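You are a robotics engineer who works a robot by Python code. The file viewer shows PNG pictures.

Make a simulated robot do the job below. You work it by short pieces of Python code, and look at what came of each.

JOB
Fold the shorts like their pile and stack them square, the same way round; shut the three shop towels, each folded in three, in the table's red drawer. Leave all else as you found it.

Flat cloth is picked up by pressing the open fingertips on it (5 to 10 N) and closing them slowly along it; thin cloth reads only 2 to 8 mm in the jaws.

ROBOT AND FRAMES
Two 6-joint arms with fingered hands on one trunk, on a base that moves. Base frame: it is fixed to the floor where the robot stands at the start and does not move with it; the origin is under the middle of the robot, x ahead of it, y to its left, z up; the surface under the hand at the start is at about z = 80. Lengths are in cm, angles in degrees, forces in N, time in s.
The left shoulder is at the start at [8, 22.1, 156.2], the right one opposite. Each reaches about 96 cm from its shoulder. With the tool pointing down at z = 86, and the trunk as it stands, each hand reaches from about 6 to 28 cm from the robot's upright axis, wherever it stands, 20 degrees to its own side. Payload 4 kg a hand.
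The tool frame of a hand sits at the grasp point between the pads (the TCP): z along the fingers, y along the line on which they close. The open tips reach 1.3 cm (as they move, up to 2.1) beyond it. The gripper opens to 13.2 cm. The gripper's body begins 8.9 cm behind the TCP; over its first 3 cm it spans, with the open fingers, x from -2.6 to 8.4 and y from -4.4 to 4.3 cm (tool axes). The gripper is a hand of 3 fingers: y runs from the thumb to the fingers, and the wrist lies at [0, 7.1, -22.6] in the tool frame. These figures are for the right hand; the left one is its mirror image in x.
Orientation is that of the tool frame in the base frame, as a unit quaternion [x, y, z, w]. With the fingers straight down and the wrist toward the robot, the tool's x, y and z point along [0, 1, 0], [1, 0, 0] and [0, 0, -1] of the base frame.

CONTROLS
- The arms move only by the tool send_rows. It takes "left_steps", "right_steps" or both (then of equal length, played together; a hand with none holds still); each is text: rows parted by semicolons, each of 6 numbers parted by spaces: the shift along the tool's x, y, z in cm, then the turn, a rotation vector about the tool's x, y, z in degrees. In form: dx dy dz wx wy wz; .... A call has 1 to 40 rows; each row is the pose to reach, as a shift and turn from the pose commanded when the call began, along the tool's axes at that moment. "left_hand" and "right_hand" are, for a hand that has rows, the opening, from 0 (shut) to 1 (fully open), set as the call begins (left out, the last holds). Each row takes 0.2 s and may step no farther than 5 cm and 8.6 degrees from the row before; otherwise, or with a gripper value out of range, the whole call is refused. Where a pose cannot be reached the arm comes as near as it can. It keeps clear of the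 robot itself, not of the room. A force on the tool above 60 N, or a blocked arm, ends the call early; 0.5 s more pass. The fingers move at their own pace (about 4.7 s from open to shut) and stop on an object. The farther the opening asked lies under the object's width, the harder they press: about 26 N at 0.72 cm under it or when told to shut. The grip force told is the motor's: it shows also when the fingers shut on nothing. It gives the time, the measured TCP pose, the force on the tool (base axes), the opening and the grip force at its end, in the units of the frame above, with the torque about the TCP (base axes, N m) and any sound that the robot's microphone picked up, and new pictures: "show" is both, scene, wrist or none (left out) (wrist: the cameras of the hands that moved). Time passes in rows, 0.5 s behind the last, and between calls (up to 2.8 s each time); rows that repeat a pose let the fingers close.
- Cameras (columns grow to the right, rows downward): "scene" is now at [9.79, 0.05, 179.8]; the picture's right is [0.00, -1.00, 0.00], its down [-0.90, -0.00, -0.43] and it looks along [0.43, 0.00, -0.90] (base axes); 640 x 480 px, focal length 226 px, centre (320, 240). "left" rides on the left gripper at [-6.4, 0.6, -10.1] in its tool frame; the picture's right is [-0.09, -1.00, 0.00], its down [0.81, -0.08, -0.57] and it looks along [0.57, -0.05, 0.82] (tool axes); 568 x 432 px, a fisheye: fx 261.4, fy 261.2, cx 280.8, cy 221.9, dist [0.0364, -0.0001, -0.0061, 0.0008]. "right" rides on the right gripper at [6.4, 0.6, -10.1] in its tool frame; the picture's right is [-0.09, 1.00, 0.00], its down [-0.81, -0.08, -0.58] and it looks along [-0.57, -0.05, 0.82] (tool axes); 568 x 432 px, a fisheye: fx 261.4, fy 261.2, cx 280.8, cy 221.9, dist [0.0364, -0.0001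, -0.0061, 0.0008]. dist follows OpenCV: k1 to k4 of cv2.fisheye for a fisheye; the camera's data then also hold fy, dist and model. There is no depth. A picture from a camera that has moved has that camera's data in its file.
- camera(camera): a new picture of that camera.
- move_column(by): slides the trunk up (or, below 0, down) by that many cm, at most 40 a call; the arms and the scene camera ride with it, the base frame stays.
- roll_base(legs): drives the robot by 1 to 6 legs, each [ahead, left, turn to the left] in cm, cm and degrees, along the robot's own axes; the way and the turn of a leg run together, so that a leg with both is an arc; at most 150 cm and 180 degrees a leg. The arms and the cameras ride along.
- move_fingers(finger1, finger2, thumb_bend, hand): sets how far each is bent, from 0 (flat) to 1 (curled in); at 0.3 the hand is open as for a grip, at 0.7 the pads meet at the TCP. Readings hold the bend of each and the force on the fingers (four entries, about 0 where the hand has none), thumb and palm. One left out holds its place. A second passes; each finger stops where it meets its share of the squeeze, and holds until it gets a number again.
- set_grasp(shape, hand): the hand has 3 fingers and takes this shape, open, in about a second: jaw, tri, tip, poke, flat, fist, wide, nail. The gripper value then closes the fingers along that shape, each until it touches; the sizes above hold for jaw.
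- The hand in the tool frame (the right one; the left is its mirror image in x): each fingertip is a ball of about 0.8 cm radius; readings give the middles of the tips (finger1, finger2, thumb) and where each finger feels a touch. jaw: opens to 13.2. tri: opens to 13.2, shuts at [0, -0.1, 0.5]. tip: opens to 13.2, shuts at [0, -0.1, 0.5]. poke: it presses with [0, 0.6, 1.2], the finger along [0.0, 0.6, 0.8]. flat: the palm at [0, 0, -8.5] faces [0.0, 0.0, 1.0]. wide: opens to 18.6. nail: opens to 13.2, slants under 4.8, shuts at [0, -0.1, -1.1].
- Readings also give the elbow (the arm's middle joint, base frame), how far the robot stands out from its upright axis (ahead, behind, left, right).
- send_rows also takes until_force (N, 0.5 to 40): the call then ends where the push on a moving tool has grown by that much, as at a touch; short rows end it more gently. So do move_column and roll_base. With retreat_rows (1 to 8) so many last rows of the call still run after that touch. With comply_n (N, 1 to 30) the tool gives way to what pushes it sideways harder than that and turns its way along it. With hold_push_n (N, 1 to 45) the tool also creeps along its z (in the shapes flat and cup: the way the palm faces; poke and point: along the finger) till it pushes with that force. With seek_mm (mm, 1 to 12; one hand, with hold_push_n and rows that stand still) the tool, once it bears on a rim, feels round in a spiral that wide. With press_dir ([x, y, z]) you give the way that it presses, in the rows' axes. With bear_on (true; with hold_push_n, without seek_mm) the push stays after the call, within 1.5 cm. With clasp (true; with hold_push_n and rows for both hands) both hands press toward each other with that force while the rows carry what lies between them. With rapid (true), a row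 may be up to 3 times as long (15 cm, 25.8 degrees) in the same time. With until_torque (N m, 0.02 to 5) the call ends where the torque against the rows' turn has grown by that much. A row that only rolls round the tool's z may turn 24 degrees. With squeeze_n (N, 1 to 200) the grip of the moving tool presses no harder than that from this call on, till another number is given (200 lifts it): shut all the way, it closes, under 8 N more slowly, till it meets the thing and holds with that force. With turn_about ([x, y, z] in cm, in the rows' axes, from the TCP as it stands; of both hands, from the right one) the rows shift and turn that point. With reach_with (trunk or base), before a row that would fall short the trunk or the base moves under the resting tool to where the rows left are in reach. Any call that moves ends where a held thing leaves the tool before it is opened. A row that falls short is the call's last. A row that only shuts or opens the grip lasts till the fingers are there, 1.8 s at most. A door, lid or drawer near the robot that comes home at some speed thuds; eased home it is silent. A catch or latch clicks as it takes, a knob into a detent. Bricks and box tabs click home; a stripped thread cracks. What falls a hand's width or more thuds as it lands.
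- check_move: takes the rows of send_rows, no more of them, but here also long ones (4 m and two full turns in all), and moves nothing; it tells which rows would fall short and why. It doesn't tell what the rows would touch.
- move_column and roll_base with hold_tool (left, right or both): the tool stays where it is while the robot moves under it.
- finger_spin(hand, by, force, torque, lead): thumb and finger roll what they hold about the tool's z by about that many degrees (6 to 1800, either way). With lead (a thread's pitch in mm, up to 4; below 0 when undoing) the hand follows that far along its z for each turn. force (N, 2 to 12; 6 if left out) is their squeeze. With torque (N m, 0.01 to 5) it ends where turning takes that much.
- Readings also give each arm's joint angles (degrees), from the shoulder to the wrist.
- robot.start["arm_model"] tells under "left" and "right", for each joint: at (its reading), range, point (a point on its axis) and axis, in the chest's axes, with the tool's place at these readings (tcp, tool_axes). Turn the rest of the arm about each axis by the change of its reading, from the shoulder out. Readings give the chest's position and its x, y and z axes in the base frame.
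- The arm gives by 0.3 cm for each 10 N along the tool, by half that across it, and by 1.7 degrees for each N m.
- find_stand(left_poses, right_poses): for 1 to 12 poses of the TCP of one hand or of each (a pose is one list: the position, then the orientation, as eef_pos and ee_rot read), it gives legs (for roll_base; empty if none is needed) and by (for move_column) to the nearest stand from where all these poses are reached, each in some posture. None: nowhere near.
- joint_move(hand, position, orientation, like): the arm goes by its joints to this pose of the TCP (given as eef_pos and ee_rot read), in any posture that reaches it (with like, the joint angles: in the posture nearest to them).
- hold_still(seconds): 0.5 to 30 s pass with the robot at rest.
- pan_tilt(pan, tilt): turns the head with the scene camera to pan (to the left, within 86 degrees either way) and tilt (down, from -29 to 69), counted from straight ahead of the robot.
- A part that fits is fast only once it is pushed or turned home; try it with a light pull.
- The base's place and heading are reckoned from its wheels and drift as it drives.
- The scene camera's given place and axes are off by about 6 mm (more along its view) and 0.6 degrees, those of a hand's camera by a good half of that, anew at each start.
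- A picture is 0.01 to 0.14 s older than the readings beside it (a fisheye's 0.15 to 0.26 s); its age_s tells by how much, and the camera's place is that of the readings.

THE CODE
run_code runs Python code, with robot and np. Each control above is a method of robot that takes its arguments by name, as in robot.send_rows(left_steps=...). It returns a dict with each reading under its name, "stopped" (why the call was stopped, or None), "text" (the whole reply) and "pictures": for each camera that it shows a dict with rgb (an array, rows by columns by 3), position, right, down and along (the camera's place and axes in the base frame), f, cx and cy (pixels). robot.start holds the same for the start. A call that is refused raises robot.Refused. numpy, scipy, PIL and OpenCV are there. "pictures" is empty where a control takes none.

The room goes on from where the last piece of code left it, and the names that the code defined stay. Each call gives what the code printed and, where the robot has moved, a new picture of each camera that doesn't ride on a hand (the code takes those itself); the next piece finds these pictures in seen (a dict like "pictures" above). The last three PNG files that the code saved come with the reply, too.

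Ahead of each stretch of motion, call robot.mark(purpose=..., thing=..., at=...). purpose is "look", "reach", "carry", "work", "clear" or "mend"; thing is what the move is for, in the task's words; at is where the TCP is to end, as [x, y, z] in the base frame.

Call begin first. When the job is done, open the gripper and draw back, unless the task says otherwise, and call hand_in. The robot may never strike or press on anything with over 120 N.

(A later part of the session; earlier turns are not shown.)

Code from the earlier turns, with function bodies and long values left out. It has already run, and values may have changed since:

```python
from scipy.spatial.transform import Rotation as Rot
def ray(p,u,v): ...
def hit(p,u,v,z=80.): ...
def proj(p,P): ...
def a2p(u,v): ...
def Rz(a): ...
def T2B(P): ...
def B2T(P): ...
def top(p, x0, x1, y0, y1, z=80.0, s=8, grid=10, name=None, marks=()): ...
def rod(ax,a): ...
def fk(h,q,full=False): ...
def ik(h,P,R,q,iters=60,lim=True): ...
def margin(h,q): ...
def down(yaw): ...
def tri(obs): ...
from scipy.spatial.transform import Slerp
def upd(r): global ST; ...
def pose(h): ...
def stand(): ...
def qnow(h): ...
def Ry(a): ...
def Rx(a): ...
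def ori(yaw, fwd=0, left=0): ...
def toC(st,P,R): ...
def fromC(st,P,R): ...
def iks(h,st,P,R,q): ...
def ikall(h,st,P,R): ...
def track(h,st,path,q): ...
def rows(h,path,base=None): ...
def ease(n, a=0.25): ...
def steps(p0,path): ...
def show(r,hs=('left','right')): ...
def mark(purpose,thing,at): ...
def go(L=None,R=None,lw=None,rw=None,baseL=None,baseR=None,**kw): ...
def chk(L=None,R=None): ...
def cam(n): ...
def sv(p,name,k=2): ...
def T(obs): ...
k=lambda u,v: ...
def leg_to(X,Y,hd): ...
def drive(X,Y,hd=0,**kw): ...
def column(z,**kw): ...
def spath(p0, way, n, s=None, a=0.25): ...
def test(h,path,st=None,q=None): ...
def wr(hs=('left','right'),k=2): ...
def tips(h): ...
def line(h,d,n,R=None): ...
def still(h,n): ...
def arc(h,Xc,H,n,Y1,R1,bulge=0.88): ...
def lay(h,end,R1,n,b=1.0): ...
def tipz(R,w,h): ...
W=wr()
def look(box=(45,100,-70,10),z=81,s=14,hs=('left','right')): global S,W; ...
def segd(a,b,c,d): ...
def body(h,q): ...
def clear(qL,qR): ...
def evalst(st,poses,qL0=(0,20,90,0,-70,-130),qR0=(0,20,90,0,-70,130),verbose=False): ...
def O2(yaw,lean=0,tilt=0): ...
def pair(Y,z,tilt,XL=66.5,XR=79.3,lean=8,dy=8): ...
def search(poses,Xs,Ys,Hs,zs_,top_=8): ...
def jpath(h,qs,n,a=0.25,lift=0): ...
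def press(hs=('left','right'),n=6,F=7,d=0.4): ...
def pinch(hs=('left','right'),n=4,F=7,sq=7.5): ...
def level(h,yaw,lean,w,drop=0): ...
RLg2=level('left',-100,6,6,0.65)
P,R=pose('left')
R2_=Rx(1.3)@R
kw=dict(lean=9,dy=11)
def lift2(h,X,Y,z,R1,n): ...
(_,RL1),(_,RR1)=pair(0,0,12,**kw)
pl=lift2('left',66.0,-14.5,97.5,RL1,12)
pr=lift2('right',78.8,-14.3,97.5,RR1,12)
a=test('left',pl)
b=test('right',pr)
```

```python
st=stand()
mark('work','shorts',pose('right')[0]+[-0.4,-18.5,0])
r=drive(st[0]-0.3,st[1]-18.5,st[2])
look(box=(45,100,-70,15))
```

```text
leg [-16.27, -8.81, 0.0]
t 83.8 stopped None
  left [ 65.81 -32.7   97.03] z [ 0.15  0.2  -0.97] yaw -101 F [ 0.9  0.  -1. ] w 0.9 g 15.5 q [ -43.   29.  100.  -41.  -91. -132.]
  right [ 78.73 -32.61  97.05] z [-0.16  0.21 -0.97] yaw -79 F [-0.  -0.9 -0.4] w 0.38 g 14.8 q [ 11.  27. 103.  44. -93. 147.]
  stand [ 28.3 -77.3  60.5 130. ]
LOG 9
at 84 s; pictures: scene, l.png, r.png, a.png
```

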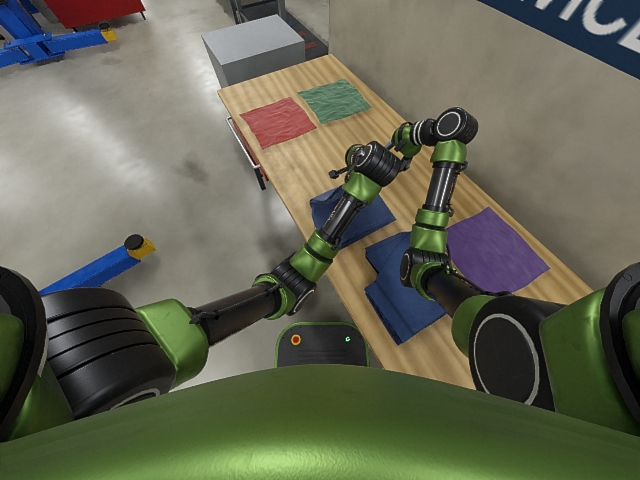

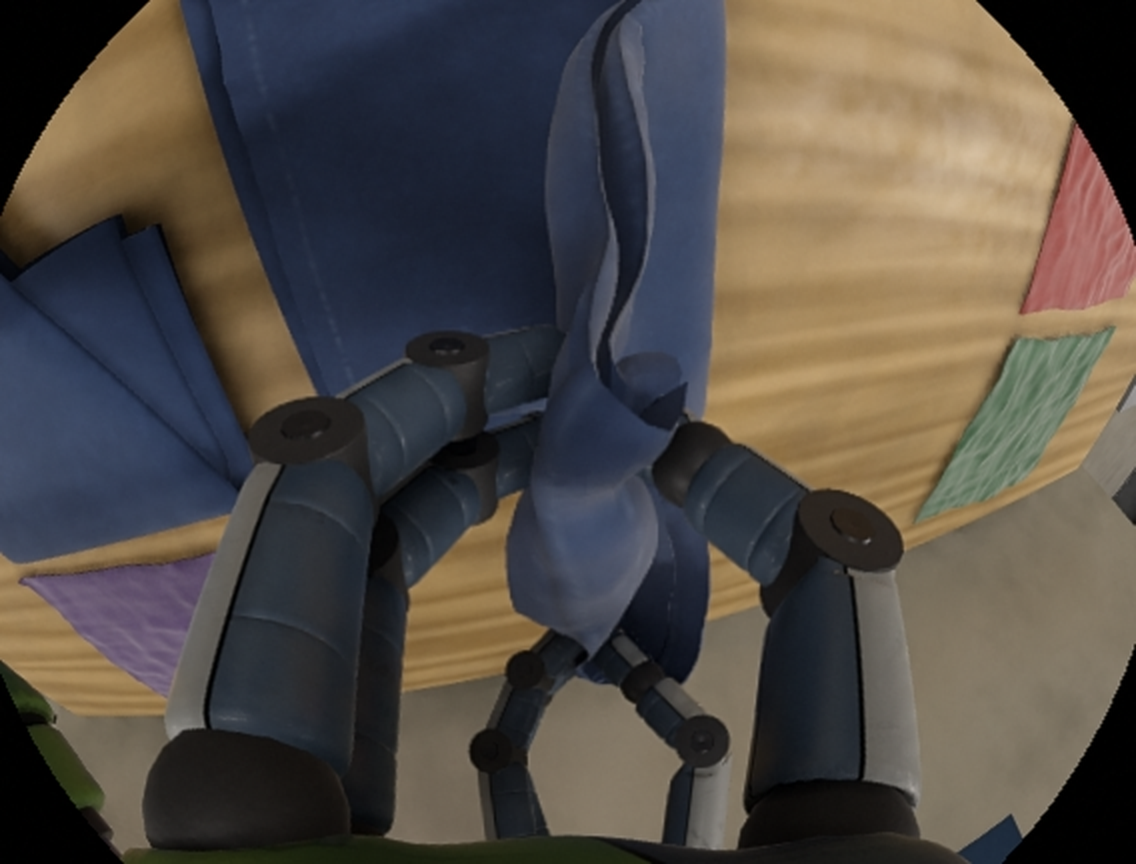

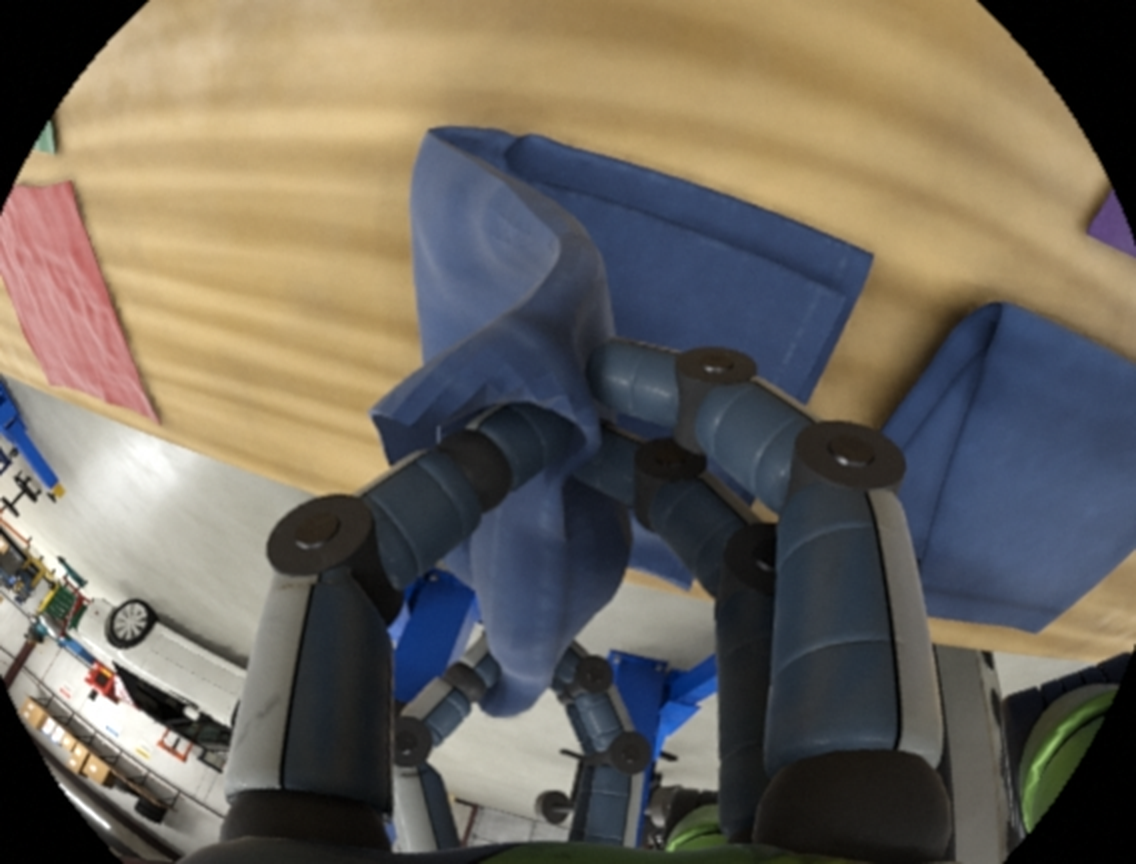

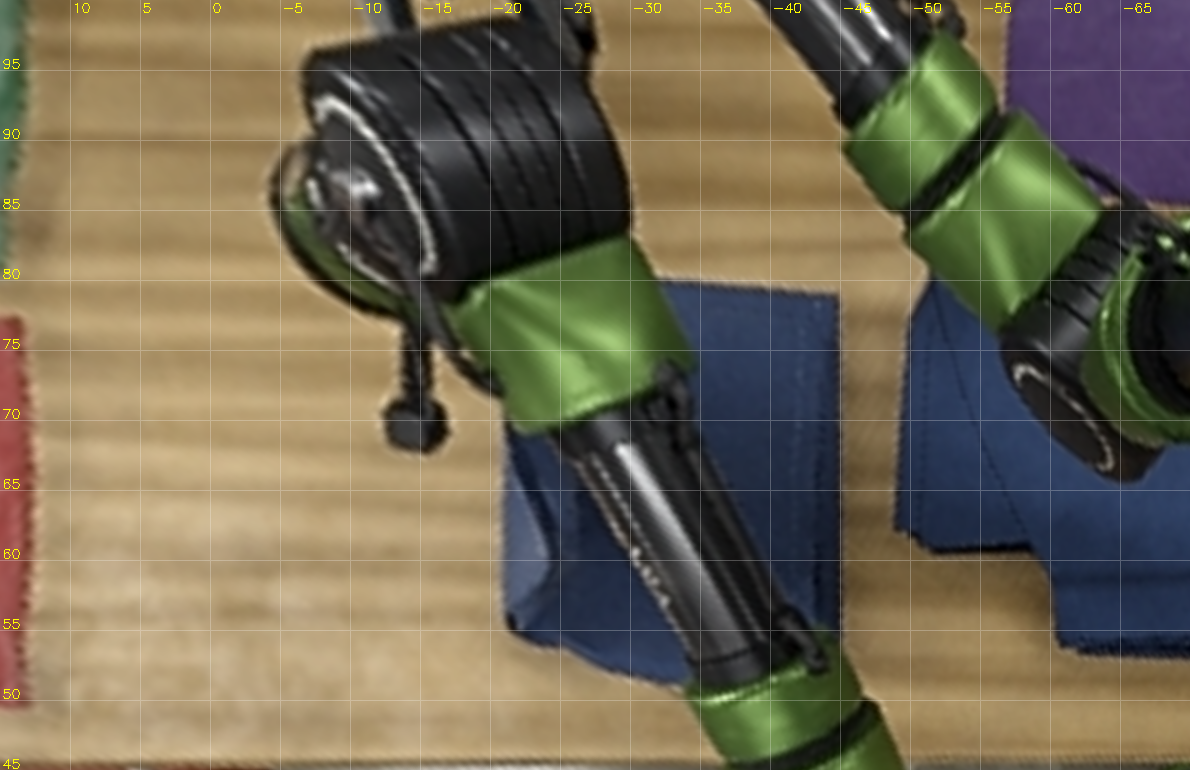

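```python
def lay2(h,end,R1,n,b=1.0):
    P,R=pose(h); end=np.array(end,float); d=end-P
    hd=np.array([d[0],d[1],0]); hd/=np.linalg.norm(hd)
    nrm=hd*(-d[2])+np.array([0,0,1])*np.hypot(d[0],d[1]); nrm/=np.linalg.norm(nrm)
    Rm=Slerp([0,1],Rot.from_matrix([R,R1]))
    return spath((P,R),[(P+d*0.5+nrm*b,Rm(0.5).as_matrix()),(end,R1)],n,s=[0,0.5,1])
(_,RL1),(_,RR1)=pair(0,0,35,lean=10,dy=11)
pl=lay2('left',[65.2,-45.6,84.8],RL1,12); pr=lay2('right',[78.1,-45.8,84.8],RR1,12)
a=test('left',pl); b=test('right',pr); print(clear(a,b)); chk(pl,pr)
```

```text
left err 0.00 margin 25 |j5|min 84 dq 4 end [ -66.   14.   89.  -74.  -84. -103.] steps [2.  2.6]
right err 0.00 margin 23 |j5|min 82 dq 5 end [ 32.  -2. 109.  73. -82. 112.] steps [2.  2.5]
2.1142161851128005
every row is in reach
at 84 s; pictures: scene
```

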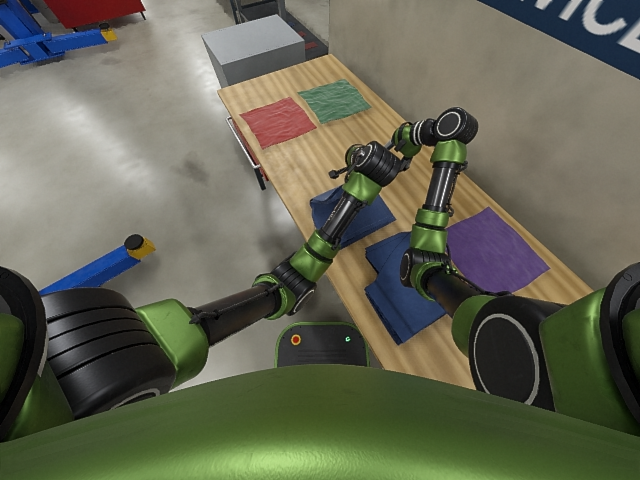

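```python
mark('work','shorts',pr[-1][0])
r=go(pl,pr)
look(box=(45,95,-70,-10),z=81.5,s=18)
```

```text
t 86.6 stopped None
  left [ 65.17 -45.63  84.83] z [ 0.17  0.56 -0.81] yaw -103 F [ 1.4 -0.  -2. ] w 0.9 g 15.2 q [ -66.   14.   89.  -74.  -84. -104.]
  right [ 78.05 -45.82  84.87] z [-0.17  0.56 -0.81] yaw -76 F [ 0.5 -1.1  1.9] w 0.35 g 14.7 q [ 32.  -2. 109.  72. -82. 112.]
  stand [ 28.2 -77.5  60.5 130. ]
LOG 10
at 87 s; pictures: scene, l.png, r.png, a.png
```

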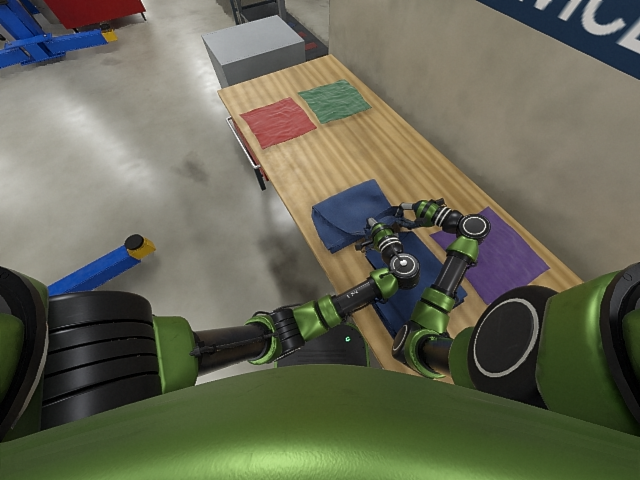

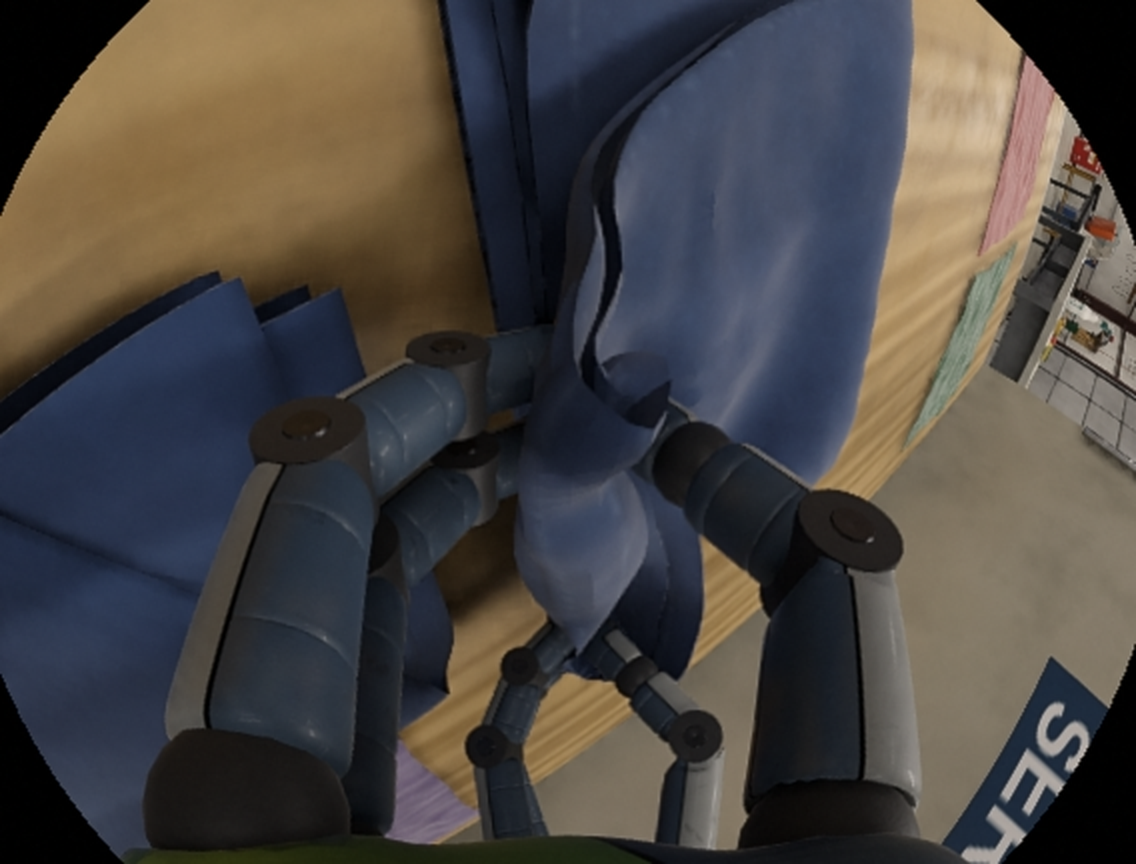

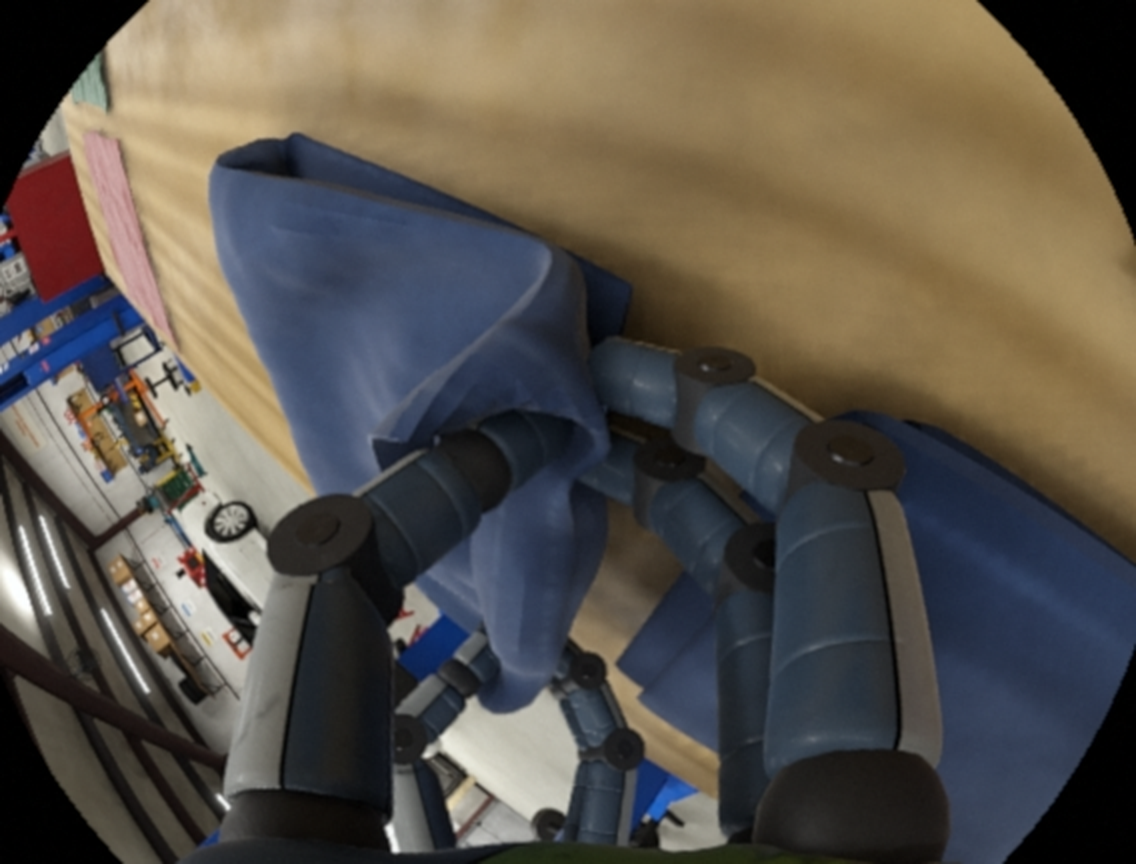

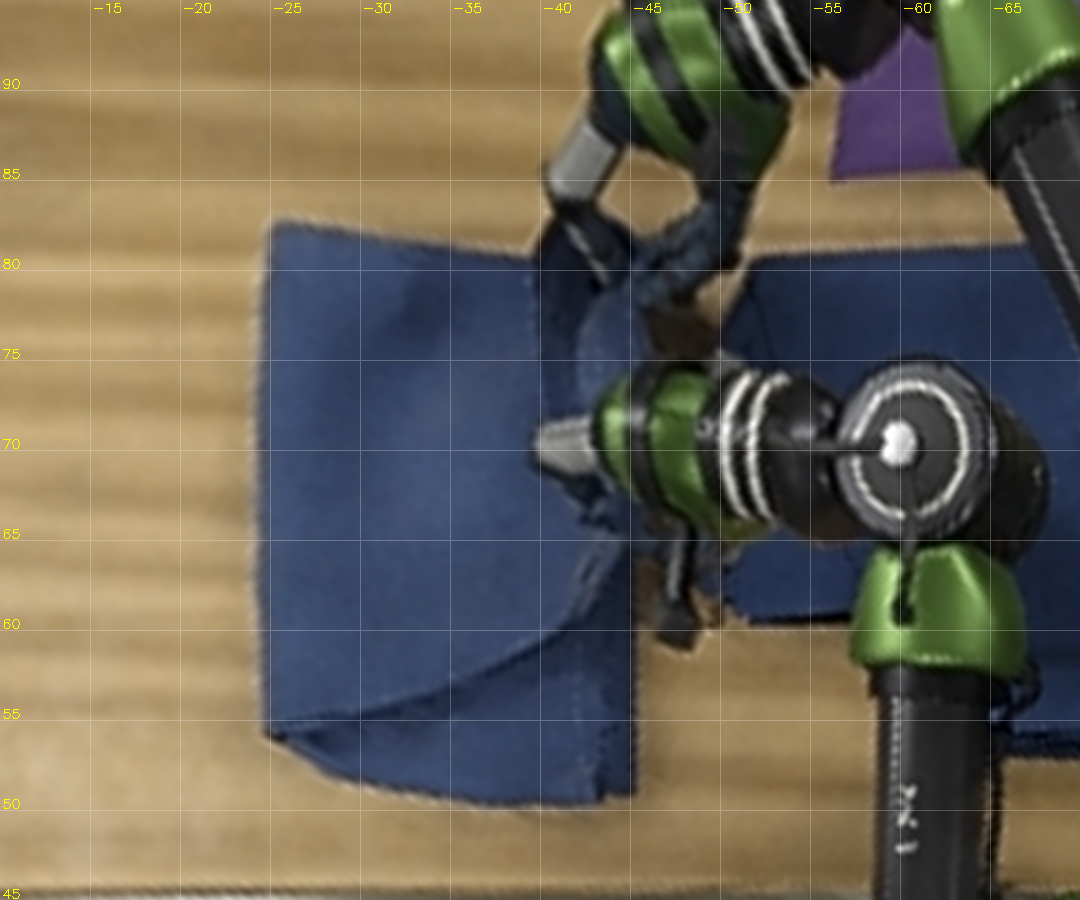

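```python
mark('clear','shorts',pose('right')[0]+[0,-1,0])
r=go(line('left',[0,-1.2,0.2],6),line('right',[0,-1.2,0.2],6),3.5,3.5)
RLb=level('left',-93,0,5,0.6); RRb=level('right',-82,0,5,0.6)
PL,RL0=pose('left'); PR,RR0=pose('right')
pl=spath(pose('left'),[(PL+[0,-1.5,3.5],RL0),(np.array([60,-35,91]),O2(-96,3,10)),(np.array([57.8,-27.5,87.5]),RLb)],15,s=[0,0.2,0.65,1])
pr=spath(pose('right'),[(PR+[0,-1.5,3.5],RR0),(np.array([78.3,-35,91]),O2(-80,-3,10)),(np.array([78.3,-27.5,87.5]),RRb)],15,s=[0,0.2,0.65,1])
a=test('left',pl); b=test('right',pr); print(clear(a,b)); chk(pl,pr)
look(box=(45,95,-70,-10),z=81.5,s=18)
```

```text
t 88.9 stopped None
  left [ 65.16 -46.83  85.05] z [ 0.17  0.56 -0.81] yaw -103 F [ 0.5  0.5 -1.9] w 3.57 g 0.1 q [ -67.   15.   89.  -74.  -85. -104.]
  right [ 78.12 -47.02  84.98] z [-0.17  0.57 -0.81] yaw -77 F [ 1.4 -1.2  1.5] w 3.46 g 0.1 q [ 34.  -3. 110.  73. -83. 112.]
  stand [ 28.2 -77.5  60.5 130. ]
left err 0.01 margin 19 |j5|min 85 dq 6 end [ -29.   27.   90.  -27.  -95. -133.] steps [3.8 5.3]
right err 0.01 margin 26 |j5|min 83 dq 8 end [ -0.  34.  79.  21. -85. 146.] steps [3.6 5.1]
8.510146687761942
every row is in reach
LOG 11
at 89 s; pictures: scene, l.png, r.png, a.png
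```

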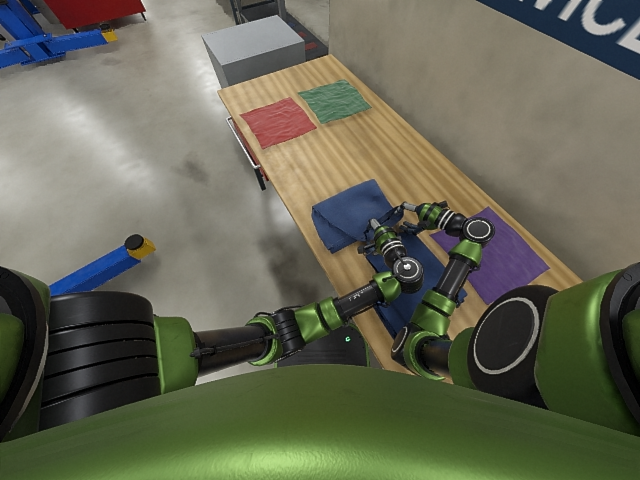

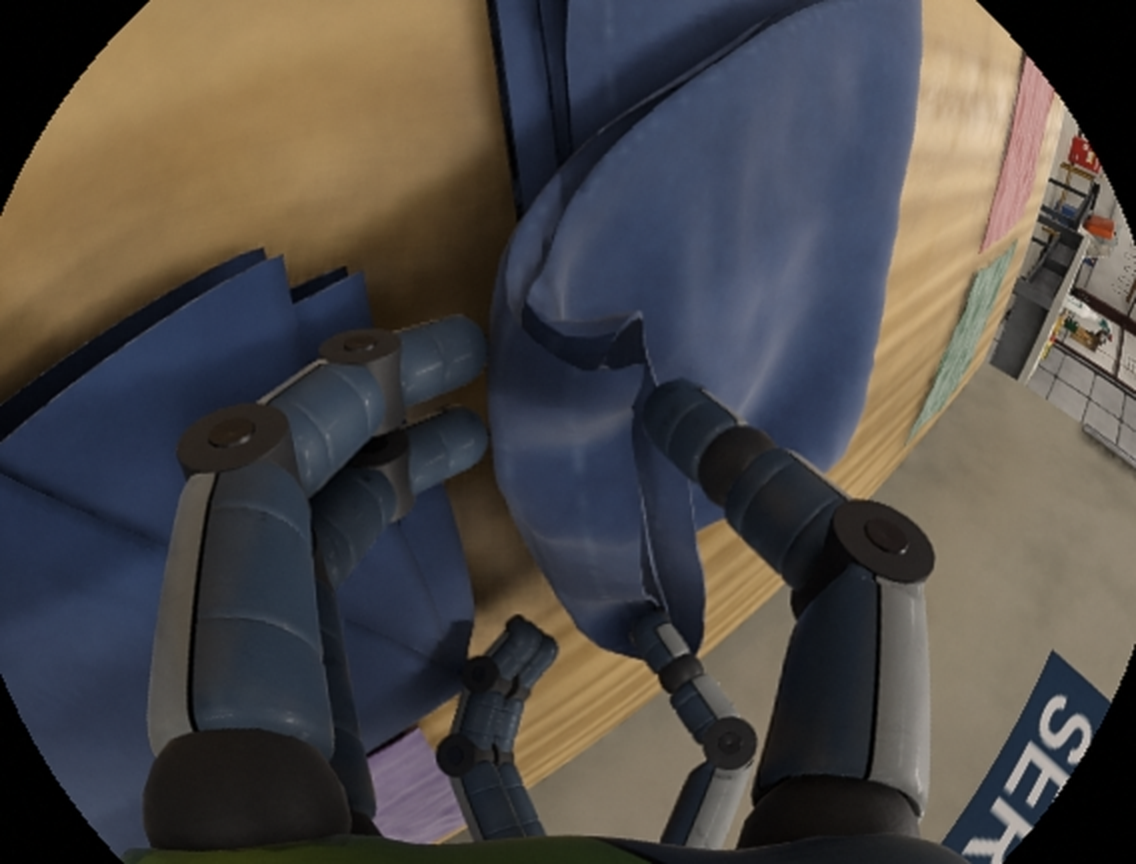

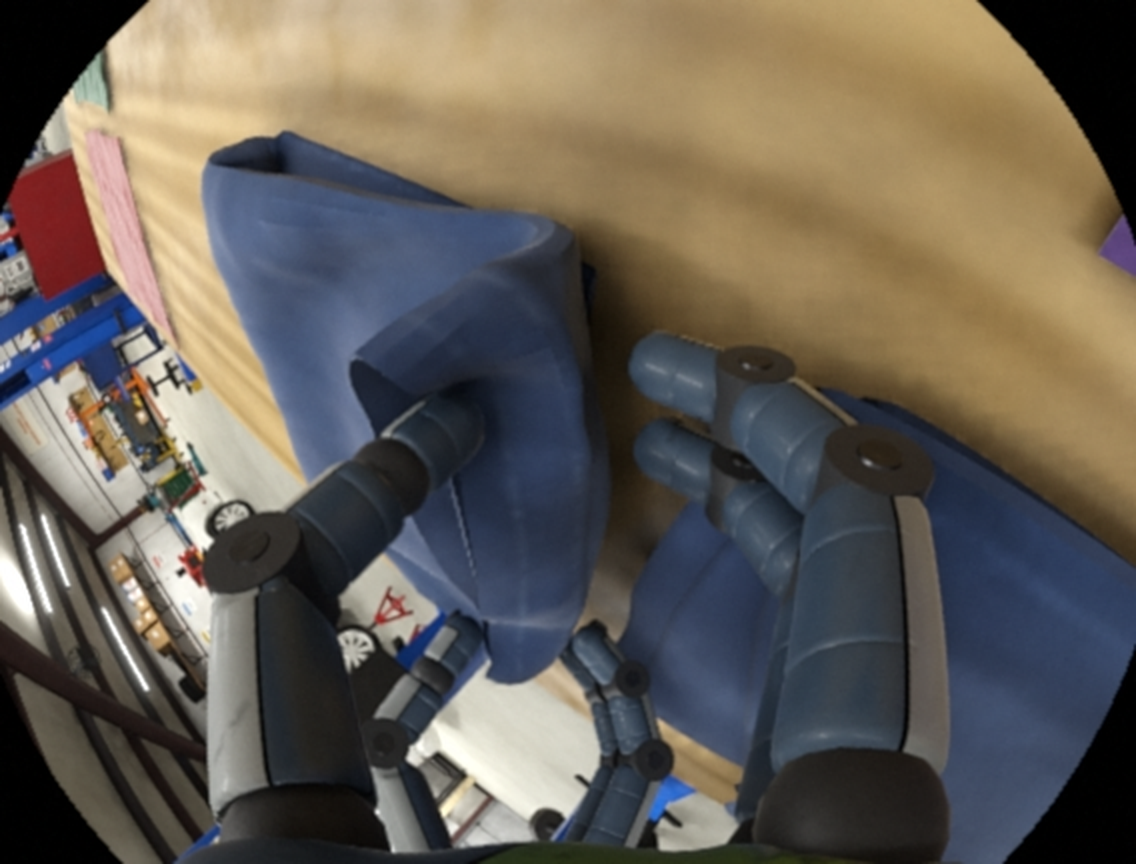

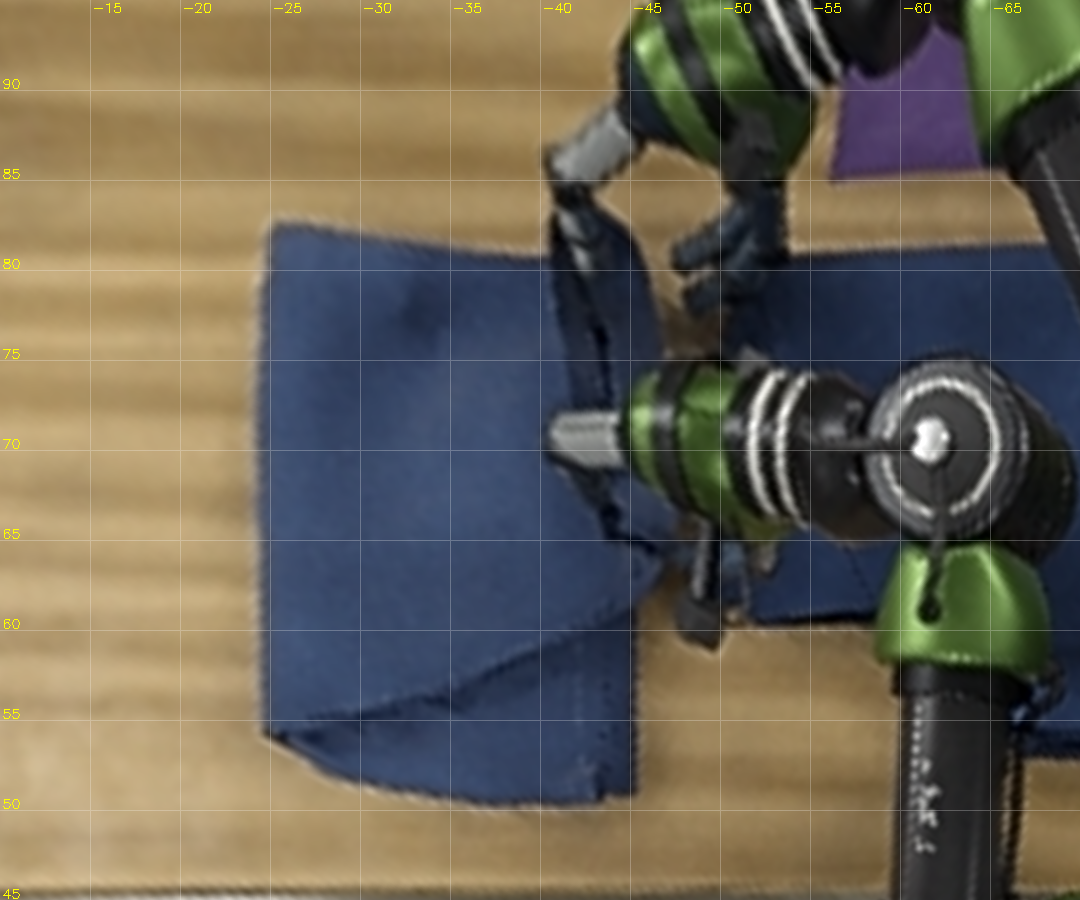

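```python
pl=spath(pose('left'),[(PL+[0,-3,1.2],RL0),(PL+[-0.5,-3.5,5.5],O2(-100,8,28)),(np.array([60,-36,92]),O2(-96,3,8)),(np.array([57.8,-27.5,87.5]),RLb)],18,s=[0,0.12,0.3,0.7,1])
pr=spath(pose('right'),[(PR+[0,-3,1.2],RR0),(PR+[0.3,-3.5,5.5],O2(-80,-10,28)),(np.array([78.3,-36,92]),O2(-80,-3,8)),(np.array([78.3,-27.5,87.5]),RRb)],18,s=[0,0.12,0.3,0.7,1])
qa,_=track('left',stand(),pl,qnow('left')); qb,_=track('right',stand(),pr,qnow('right')); print(np.round([clear(a,b) for a,b in zip(qa,qb)],1))
test('left',pl); test('right',pr); chk(pl,pr)
mark('reach','shorts',[78.3,-27.5,82.5])
r=go(pl,pr,5,5)
look(box=(45,95,-70,-10),z=81.5,s=18)
```

```text
[1.5 1.1 0.6 0.3 1.  2.2 3.  4.2 5.6 7.  7.7 8.1 8.3 8.5 8.5 8.5 8.5 8.5]
left err 0.02 margin 17 |j5|min 85 dq 6 end [ -29.   27.   90.  -27.  -95. -133.] steps [3.7 4. ]
right err 0.01 margin 22 |j5|min 83 dq 7 end [ -0.  34.  79.  21. -85. 146.] steps [3.6 3.9]
every row is in reach
t 93.3 stopped None
  left [ 57.81 -27.55  87.54] z [ 0.  -0.1 -1. ] yaw -93 F [-0.2  0.2  0.7] w 5.06 g 0.0 q [ -29.   26.   92.  -28.  -96. -133.]
  right [ 78.16 -27.49  87.56] z [-0.01 -0.1  -0.99] yaw -82 F [ 0.  -0.1 -0.6] w 5.01 g 0.1 q [  0.  33.  80.  21. -86. 146.]
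  stand [ 28.3 -77.3  60.5 130. ]
LOG 12
at 93 s; pictures: scene, l.png, r.png, a.png
```

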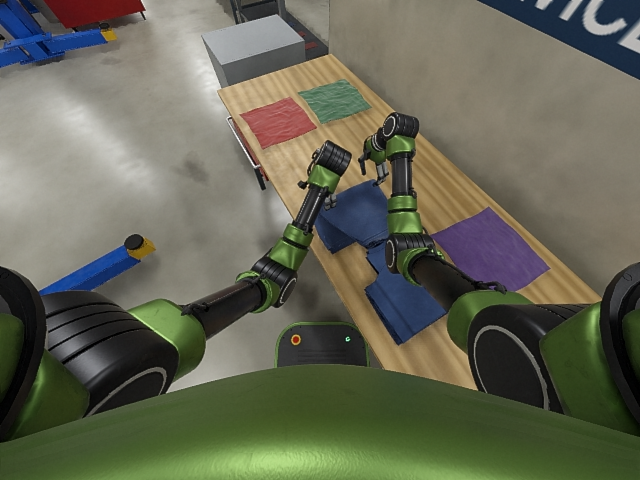

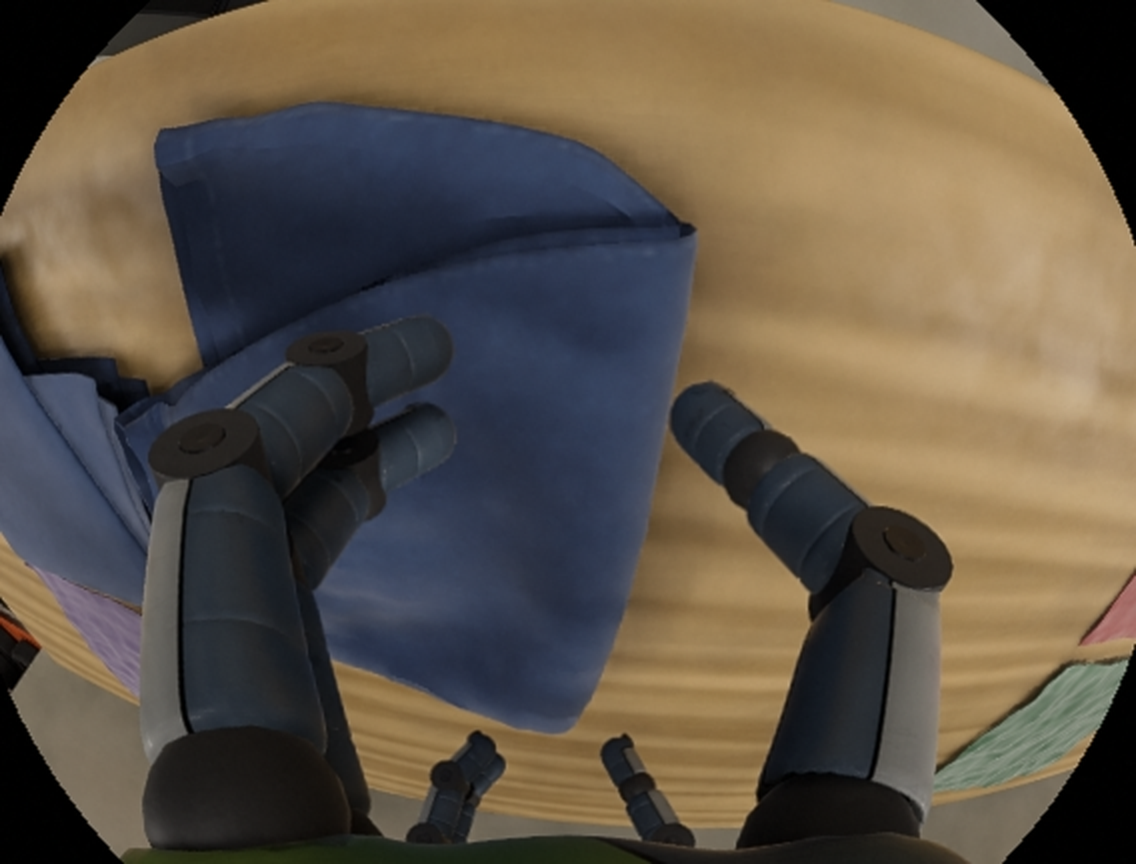

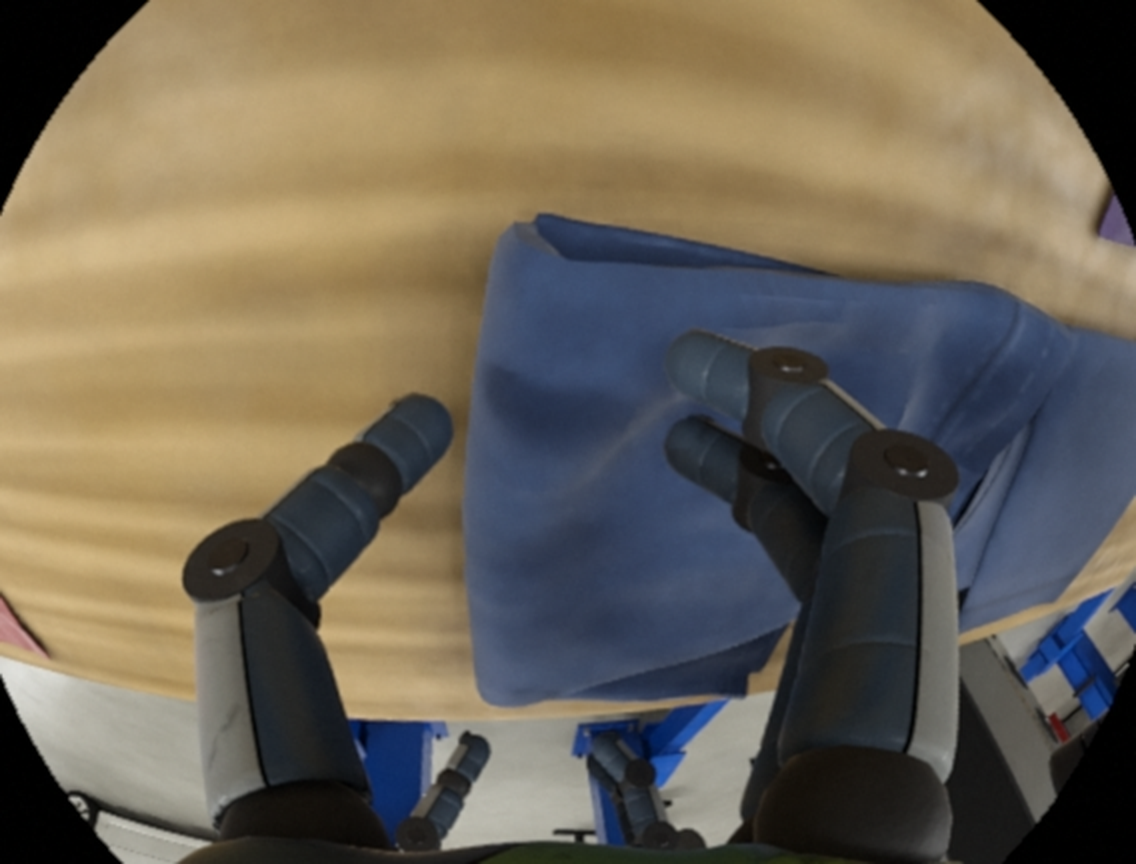

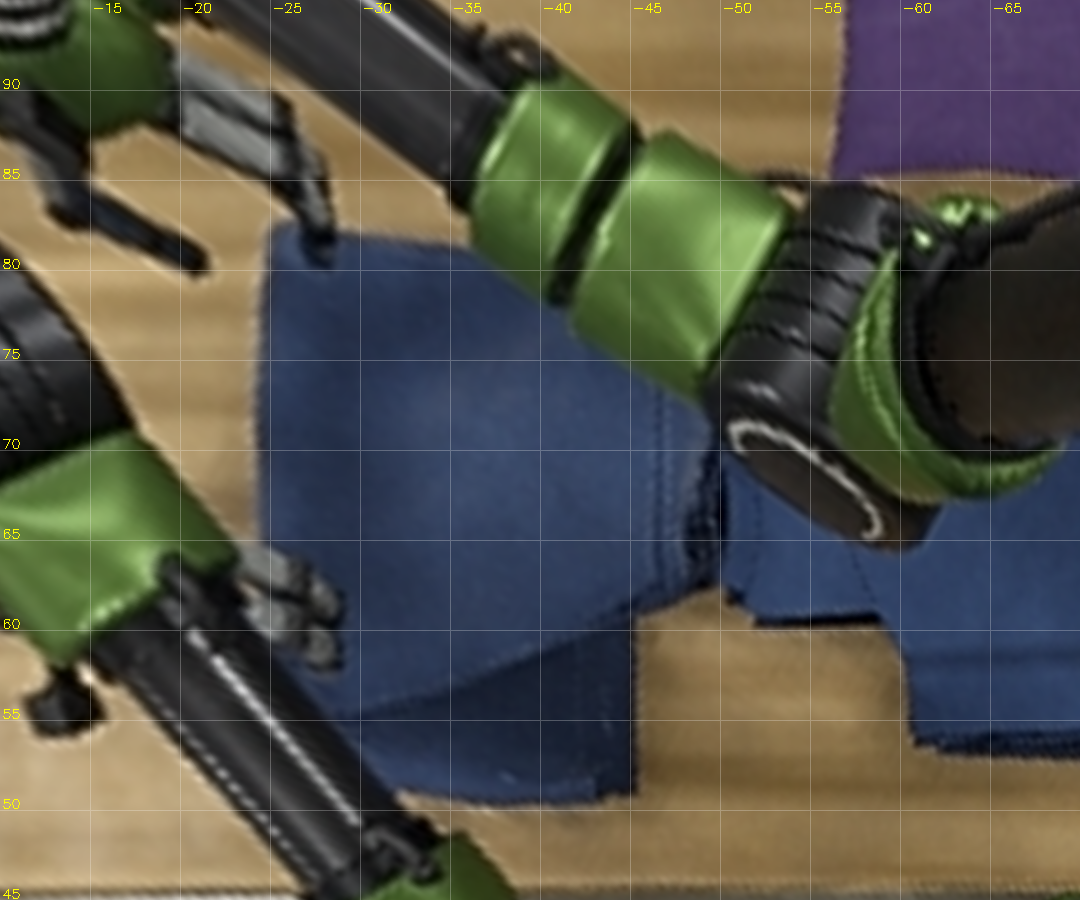

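```python
Lp,Rp=W['left'],W['right']
for p,pts in ((Lp,[(696,232),(680,340),(658,480),(620,630),(578,724)]),(Rp,[(514,224),(488,275),(472,380),(464,500),(478,685)])):
    for u,v in pts: print([B2T(hit(p,*k(u,v),z)).round(1) for z in (81.2,82.2)])
print(T([(Lp,*k(694,231)),(Rp,*k(487,700))]),T([(Lp,*k(568,732)),(Rp,*k(516,223))]))
print(tips('left'),tips('right'))
```

```text
[array([ 54.4, -24.1,  81.2]), array([ 54.2, -24.3,  82.2])]
[array([ 58.1, -24.1,  81.2]), array([ 57.7, -24.3,  82.2])]
[array([ 64.2, -24. ,  81.2]), array([ 63.4, -24.2,  82.2])]
[array([ 74.6, -24.4,  81.2]), array([ 73.2, -24.5,  82.2])]
[array([ 86.9, -25.9,  81.2]), array([ 84.7, -25.9,  82.2])]
[array([ 81.3, -26.4,  81.2]), array([ 81.5, -26.4,  82.2])]
[array([ 79.7, -25.6,  81.2]), array([ 80. , -25.7,  82.2])]
[array([ 75.8, -25. ,  81.2]), array([ 76.4, -25.1,  82.2])]
[array([ 70.2, -24.4,  81.2]), array([ 71.1, -24.5,  82.2])]
[array([ 54.5, -24.1,  81.2]), array([ 56.4, -24.2,  82.2])]
(array([ 54.2, -24.5,  82.1]), np.float64(2.3)) (array([ 82. , -26.5,  84.1]), np.float64(1.3))
[[ 56.37 -30.92  87.39]
 [ 58.82 -30.96  87.38]
 [ 57.93 -24.23  86.77]] [[ 79.9  -30.64  87.34]
 [ 77.53 -30.95  87.48]
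 [ 77.68 -24.19  86.76]]
at 93 s; pictures: none, as the robot has not moved
```

```python
gL=np.array([57.7,-26.45,82.9]); gR=np.array([77.7,-27.3,82.9])
pl=spath(pose('left'),[(gL,RLb)],6); pr=spath(pose('right'),[(gR,RRb)],6)
r=go(pl,pr)
r=press(n=7,F=8,d=0.5); print(tips('left'),tips('right'))
look(box=(45,95,-70,-10),z=81.5,s=18)
```

```text
t 95.0 stopped None
  left [ 57.72 -26.42  82.92] z [-0.01 -0.11 -0.99] yaw -93 F [-0.1 -0.6  0.8] w 5.06 g 0.1 q [ -28.   25.   85.  -27.  -89. -130.]
  right [ 77.71 -27.35  82.93] z [-0.   -0.1  -0.99] yaw -82 F [0.4 0.1 0. ] w 5.01 g 0.1 q [ -1.  31.  76.  20. -80. 145.]
  stand [ 28.3 -77.3  60.5 130. ]
t 96.7 stopped None
  left [ 57.73 -26.49  81.78] z [-0.   -0.11 -0.99] yaw -93 F [-1.   0.2  8.9] w 4.94 g 0.1 q [ -28.   25.   84.  -27.  -88. -130.]
  right [ 77.76 -27.39  81.8 ] z [ 0.01 -0.11 -0.99] yaw -82 F [0.8 1.  7.8] w 4.93 g 0.1 q [ -1.  31.  74.  20. -78. 144.]
  stand [ 28.1 -77.4  60.5 130.1]
[[ 56.35 -29.74  81.57]
 [ 58.74 -29.89  81.64]
 [ 57.83 -23.17  80.98]] [[ 79.48 -30.55  81.61]
 [ 76.96 -30.79  81.68]
 [ 77.32 -24.09  80.98]]
LOG 13
at 97 s; pictures: scene, l.png, r.png, a.png
```

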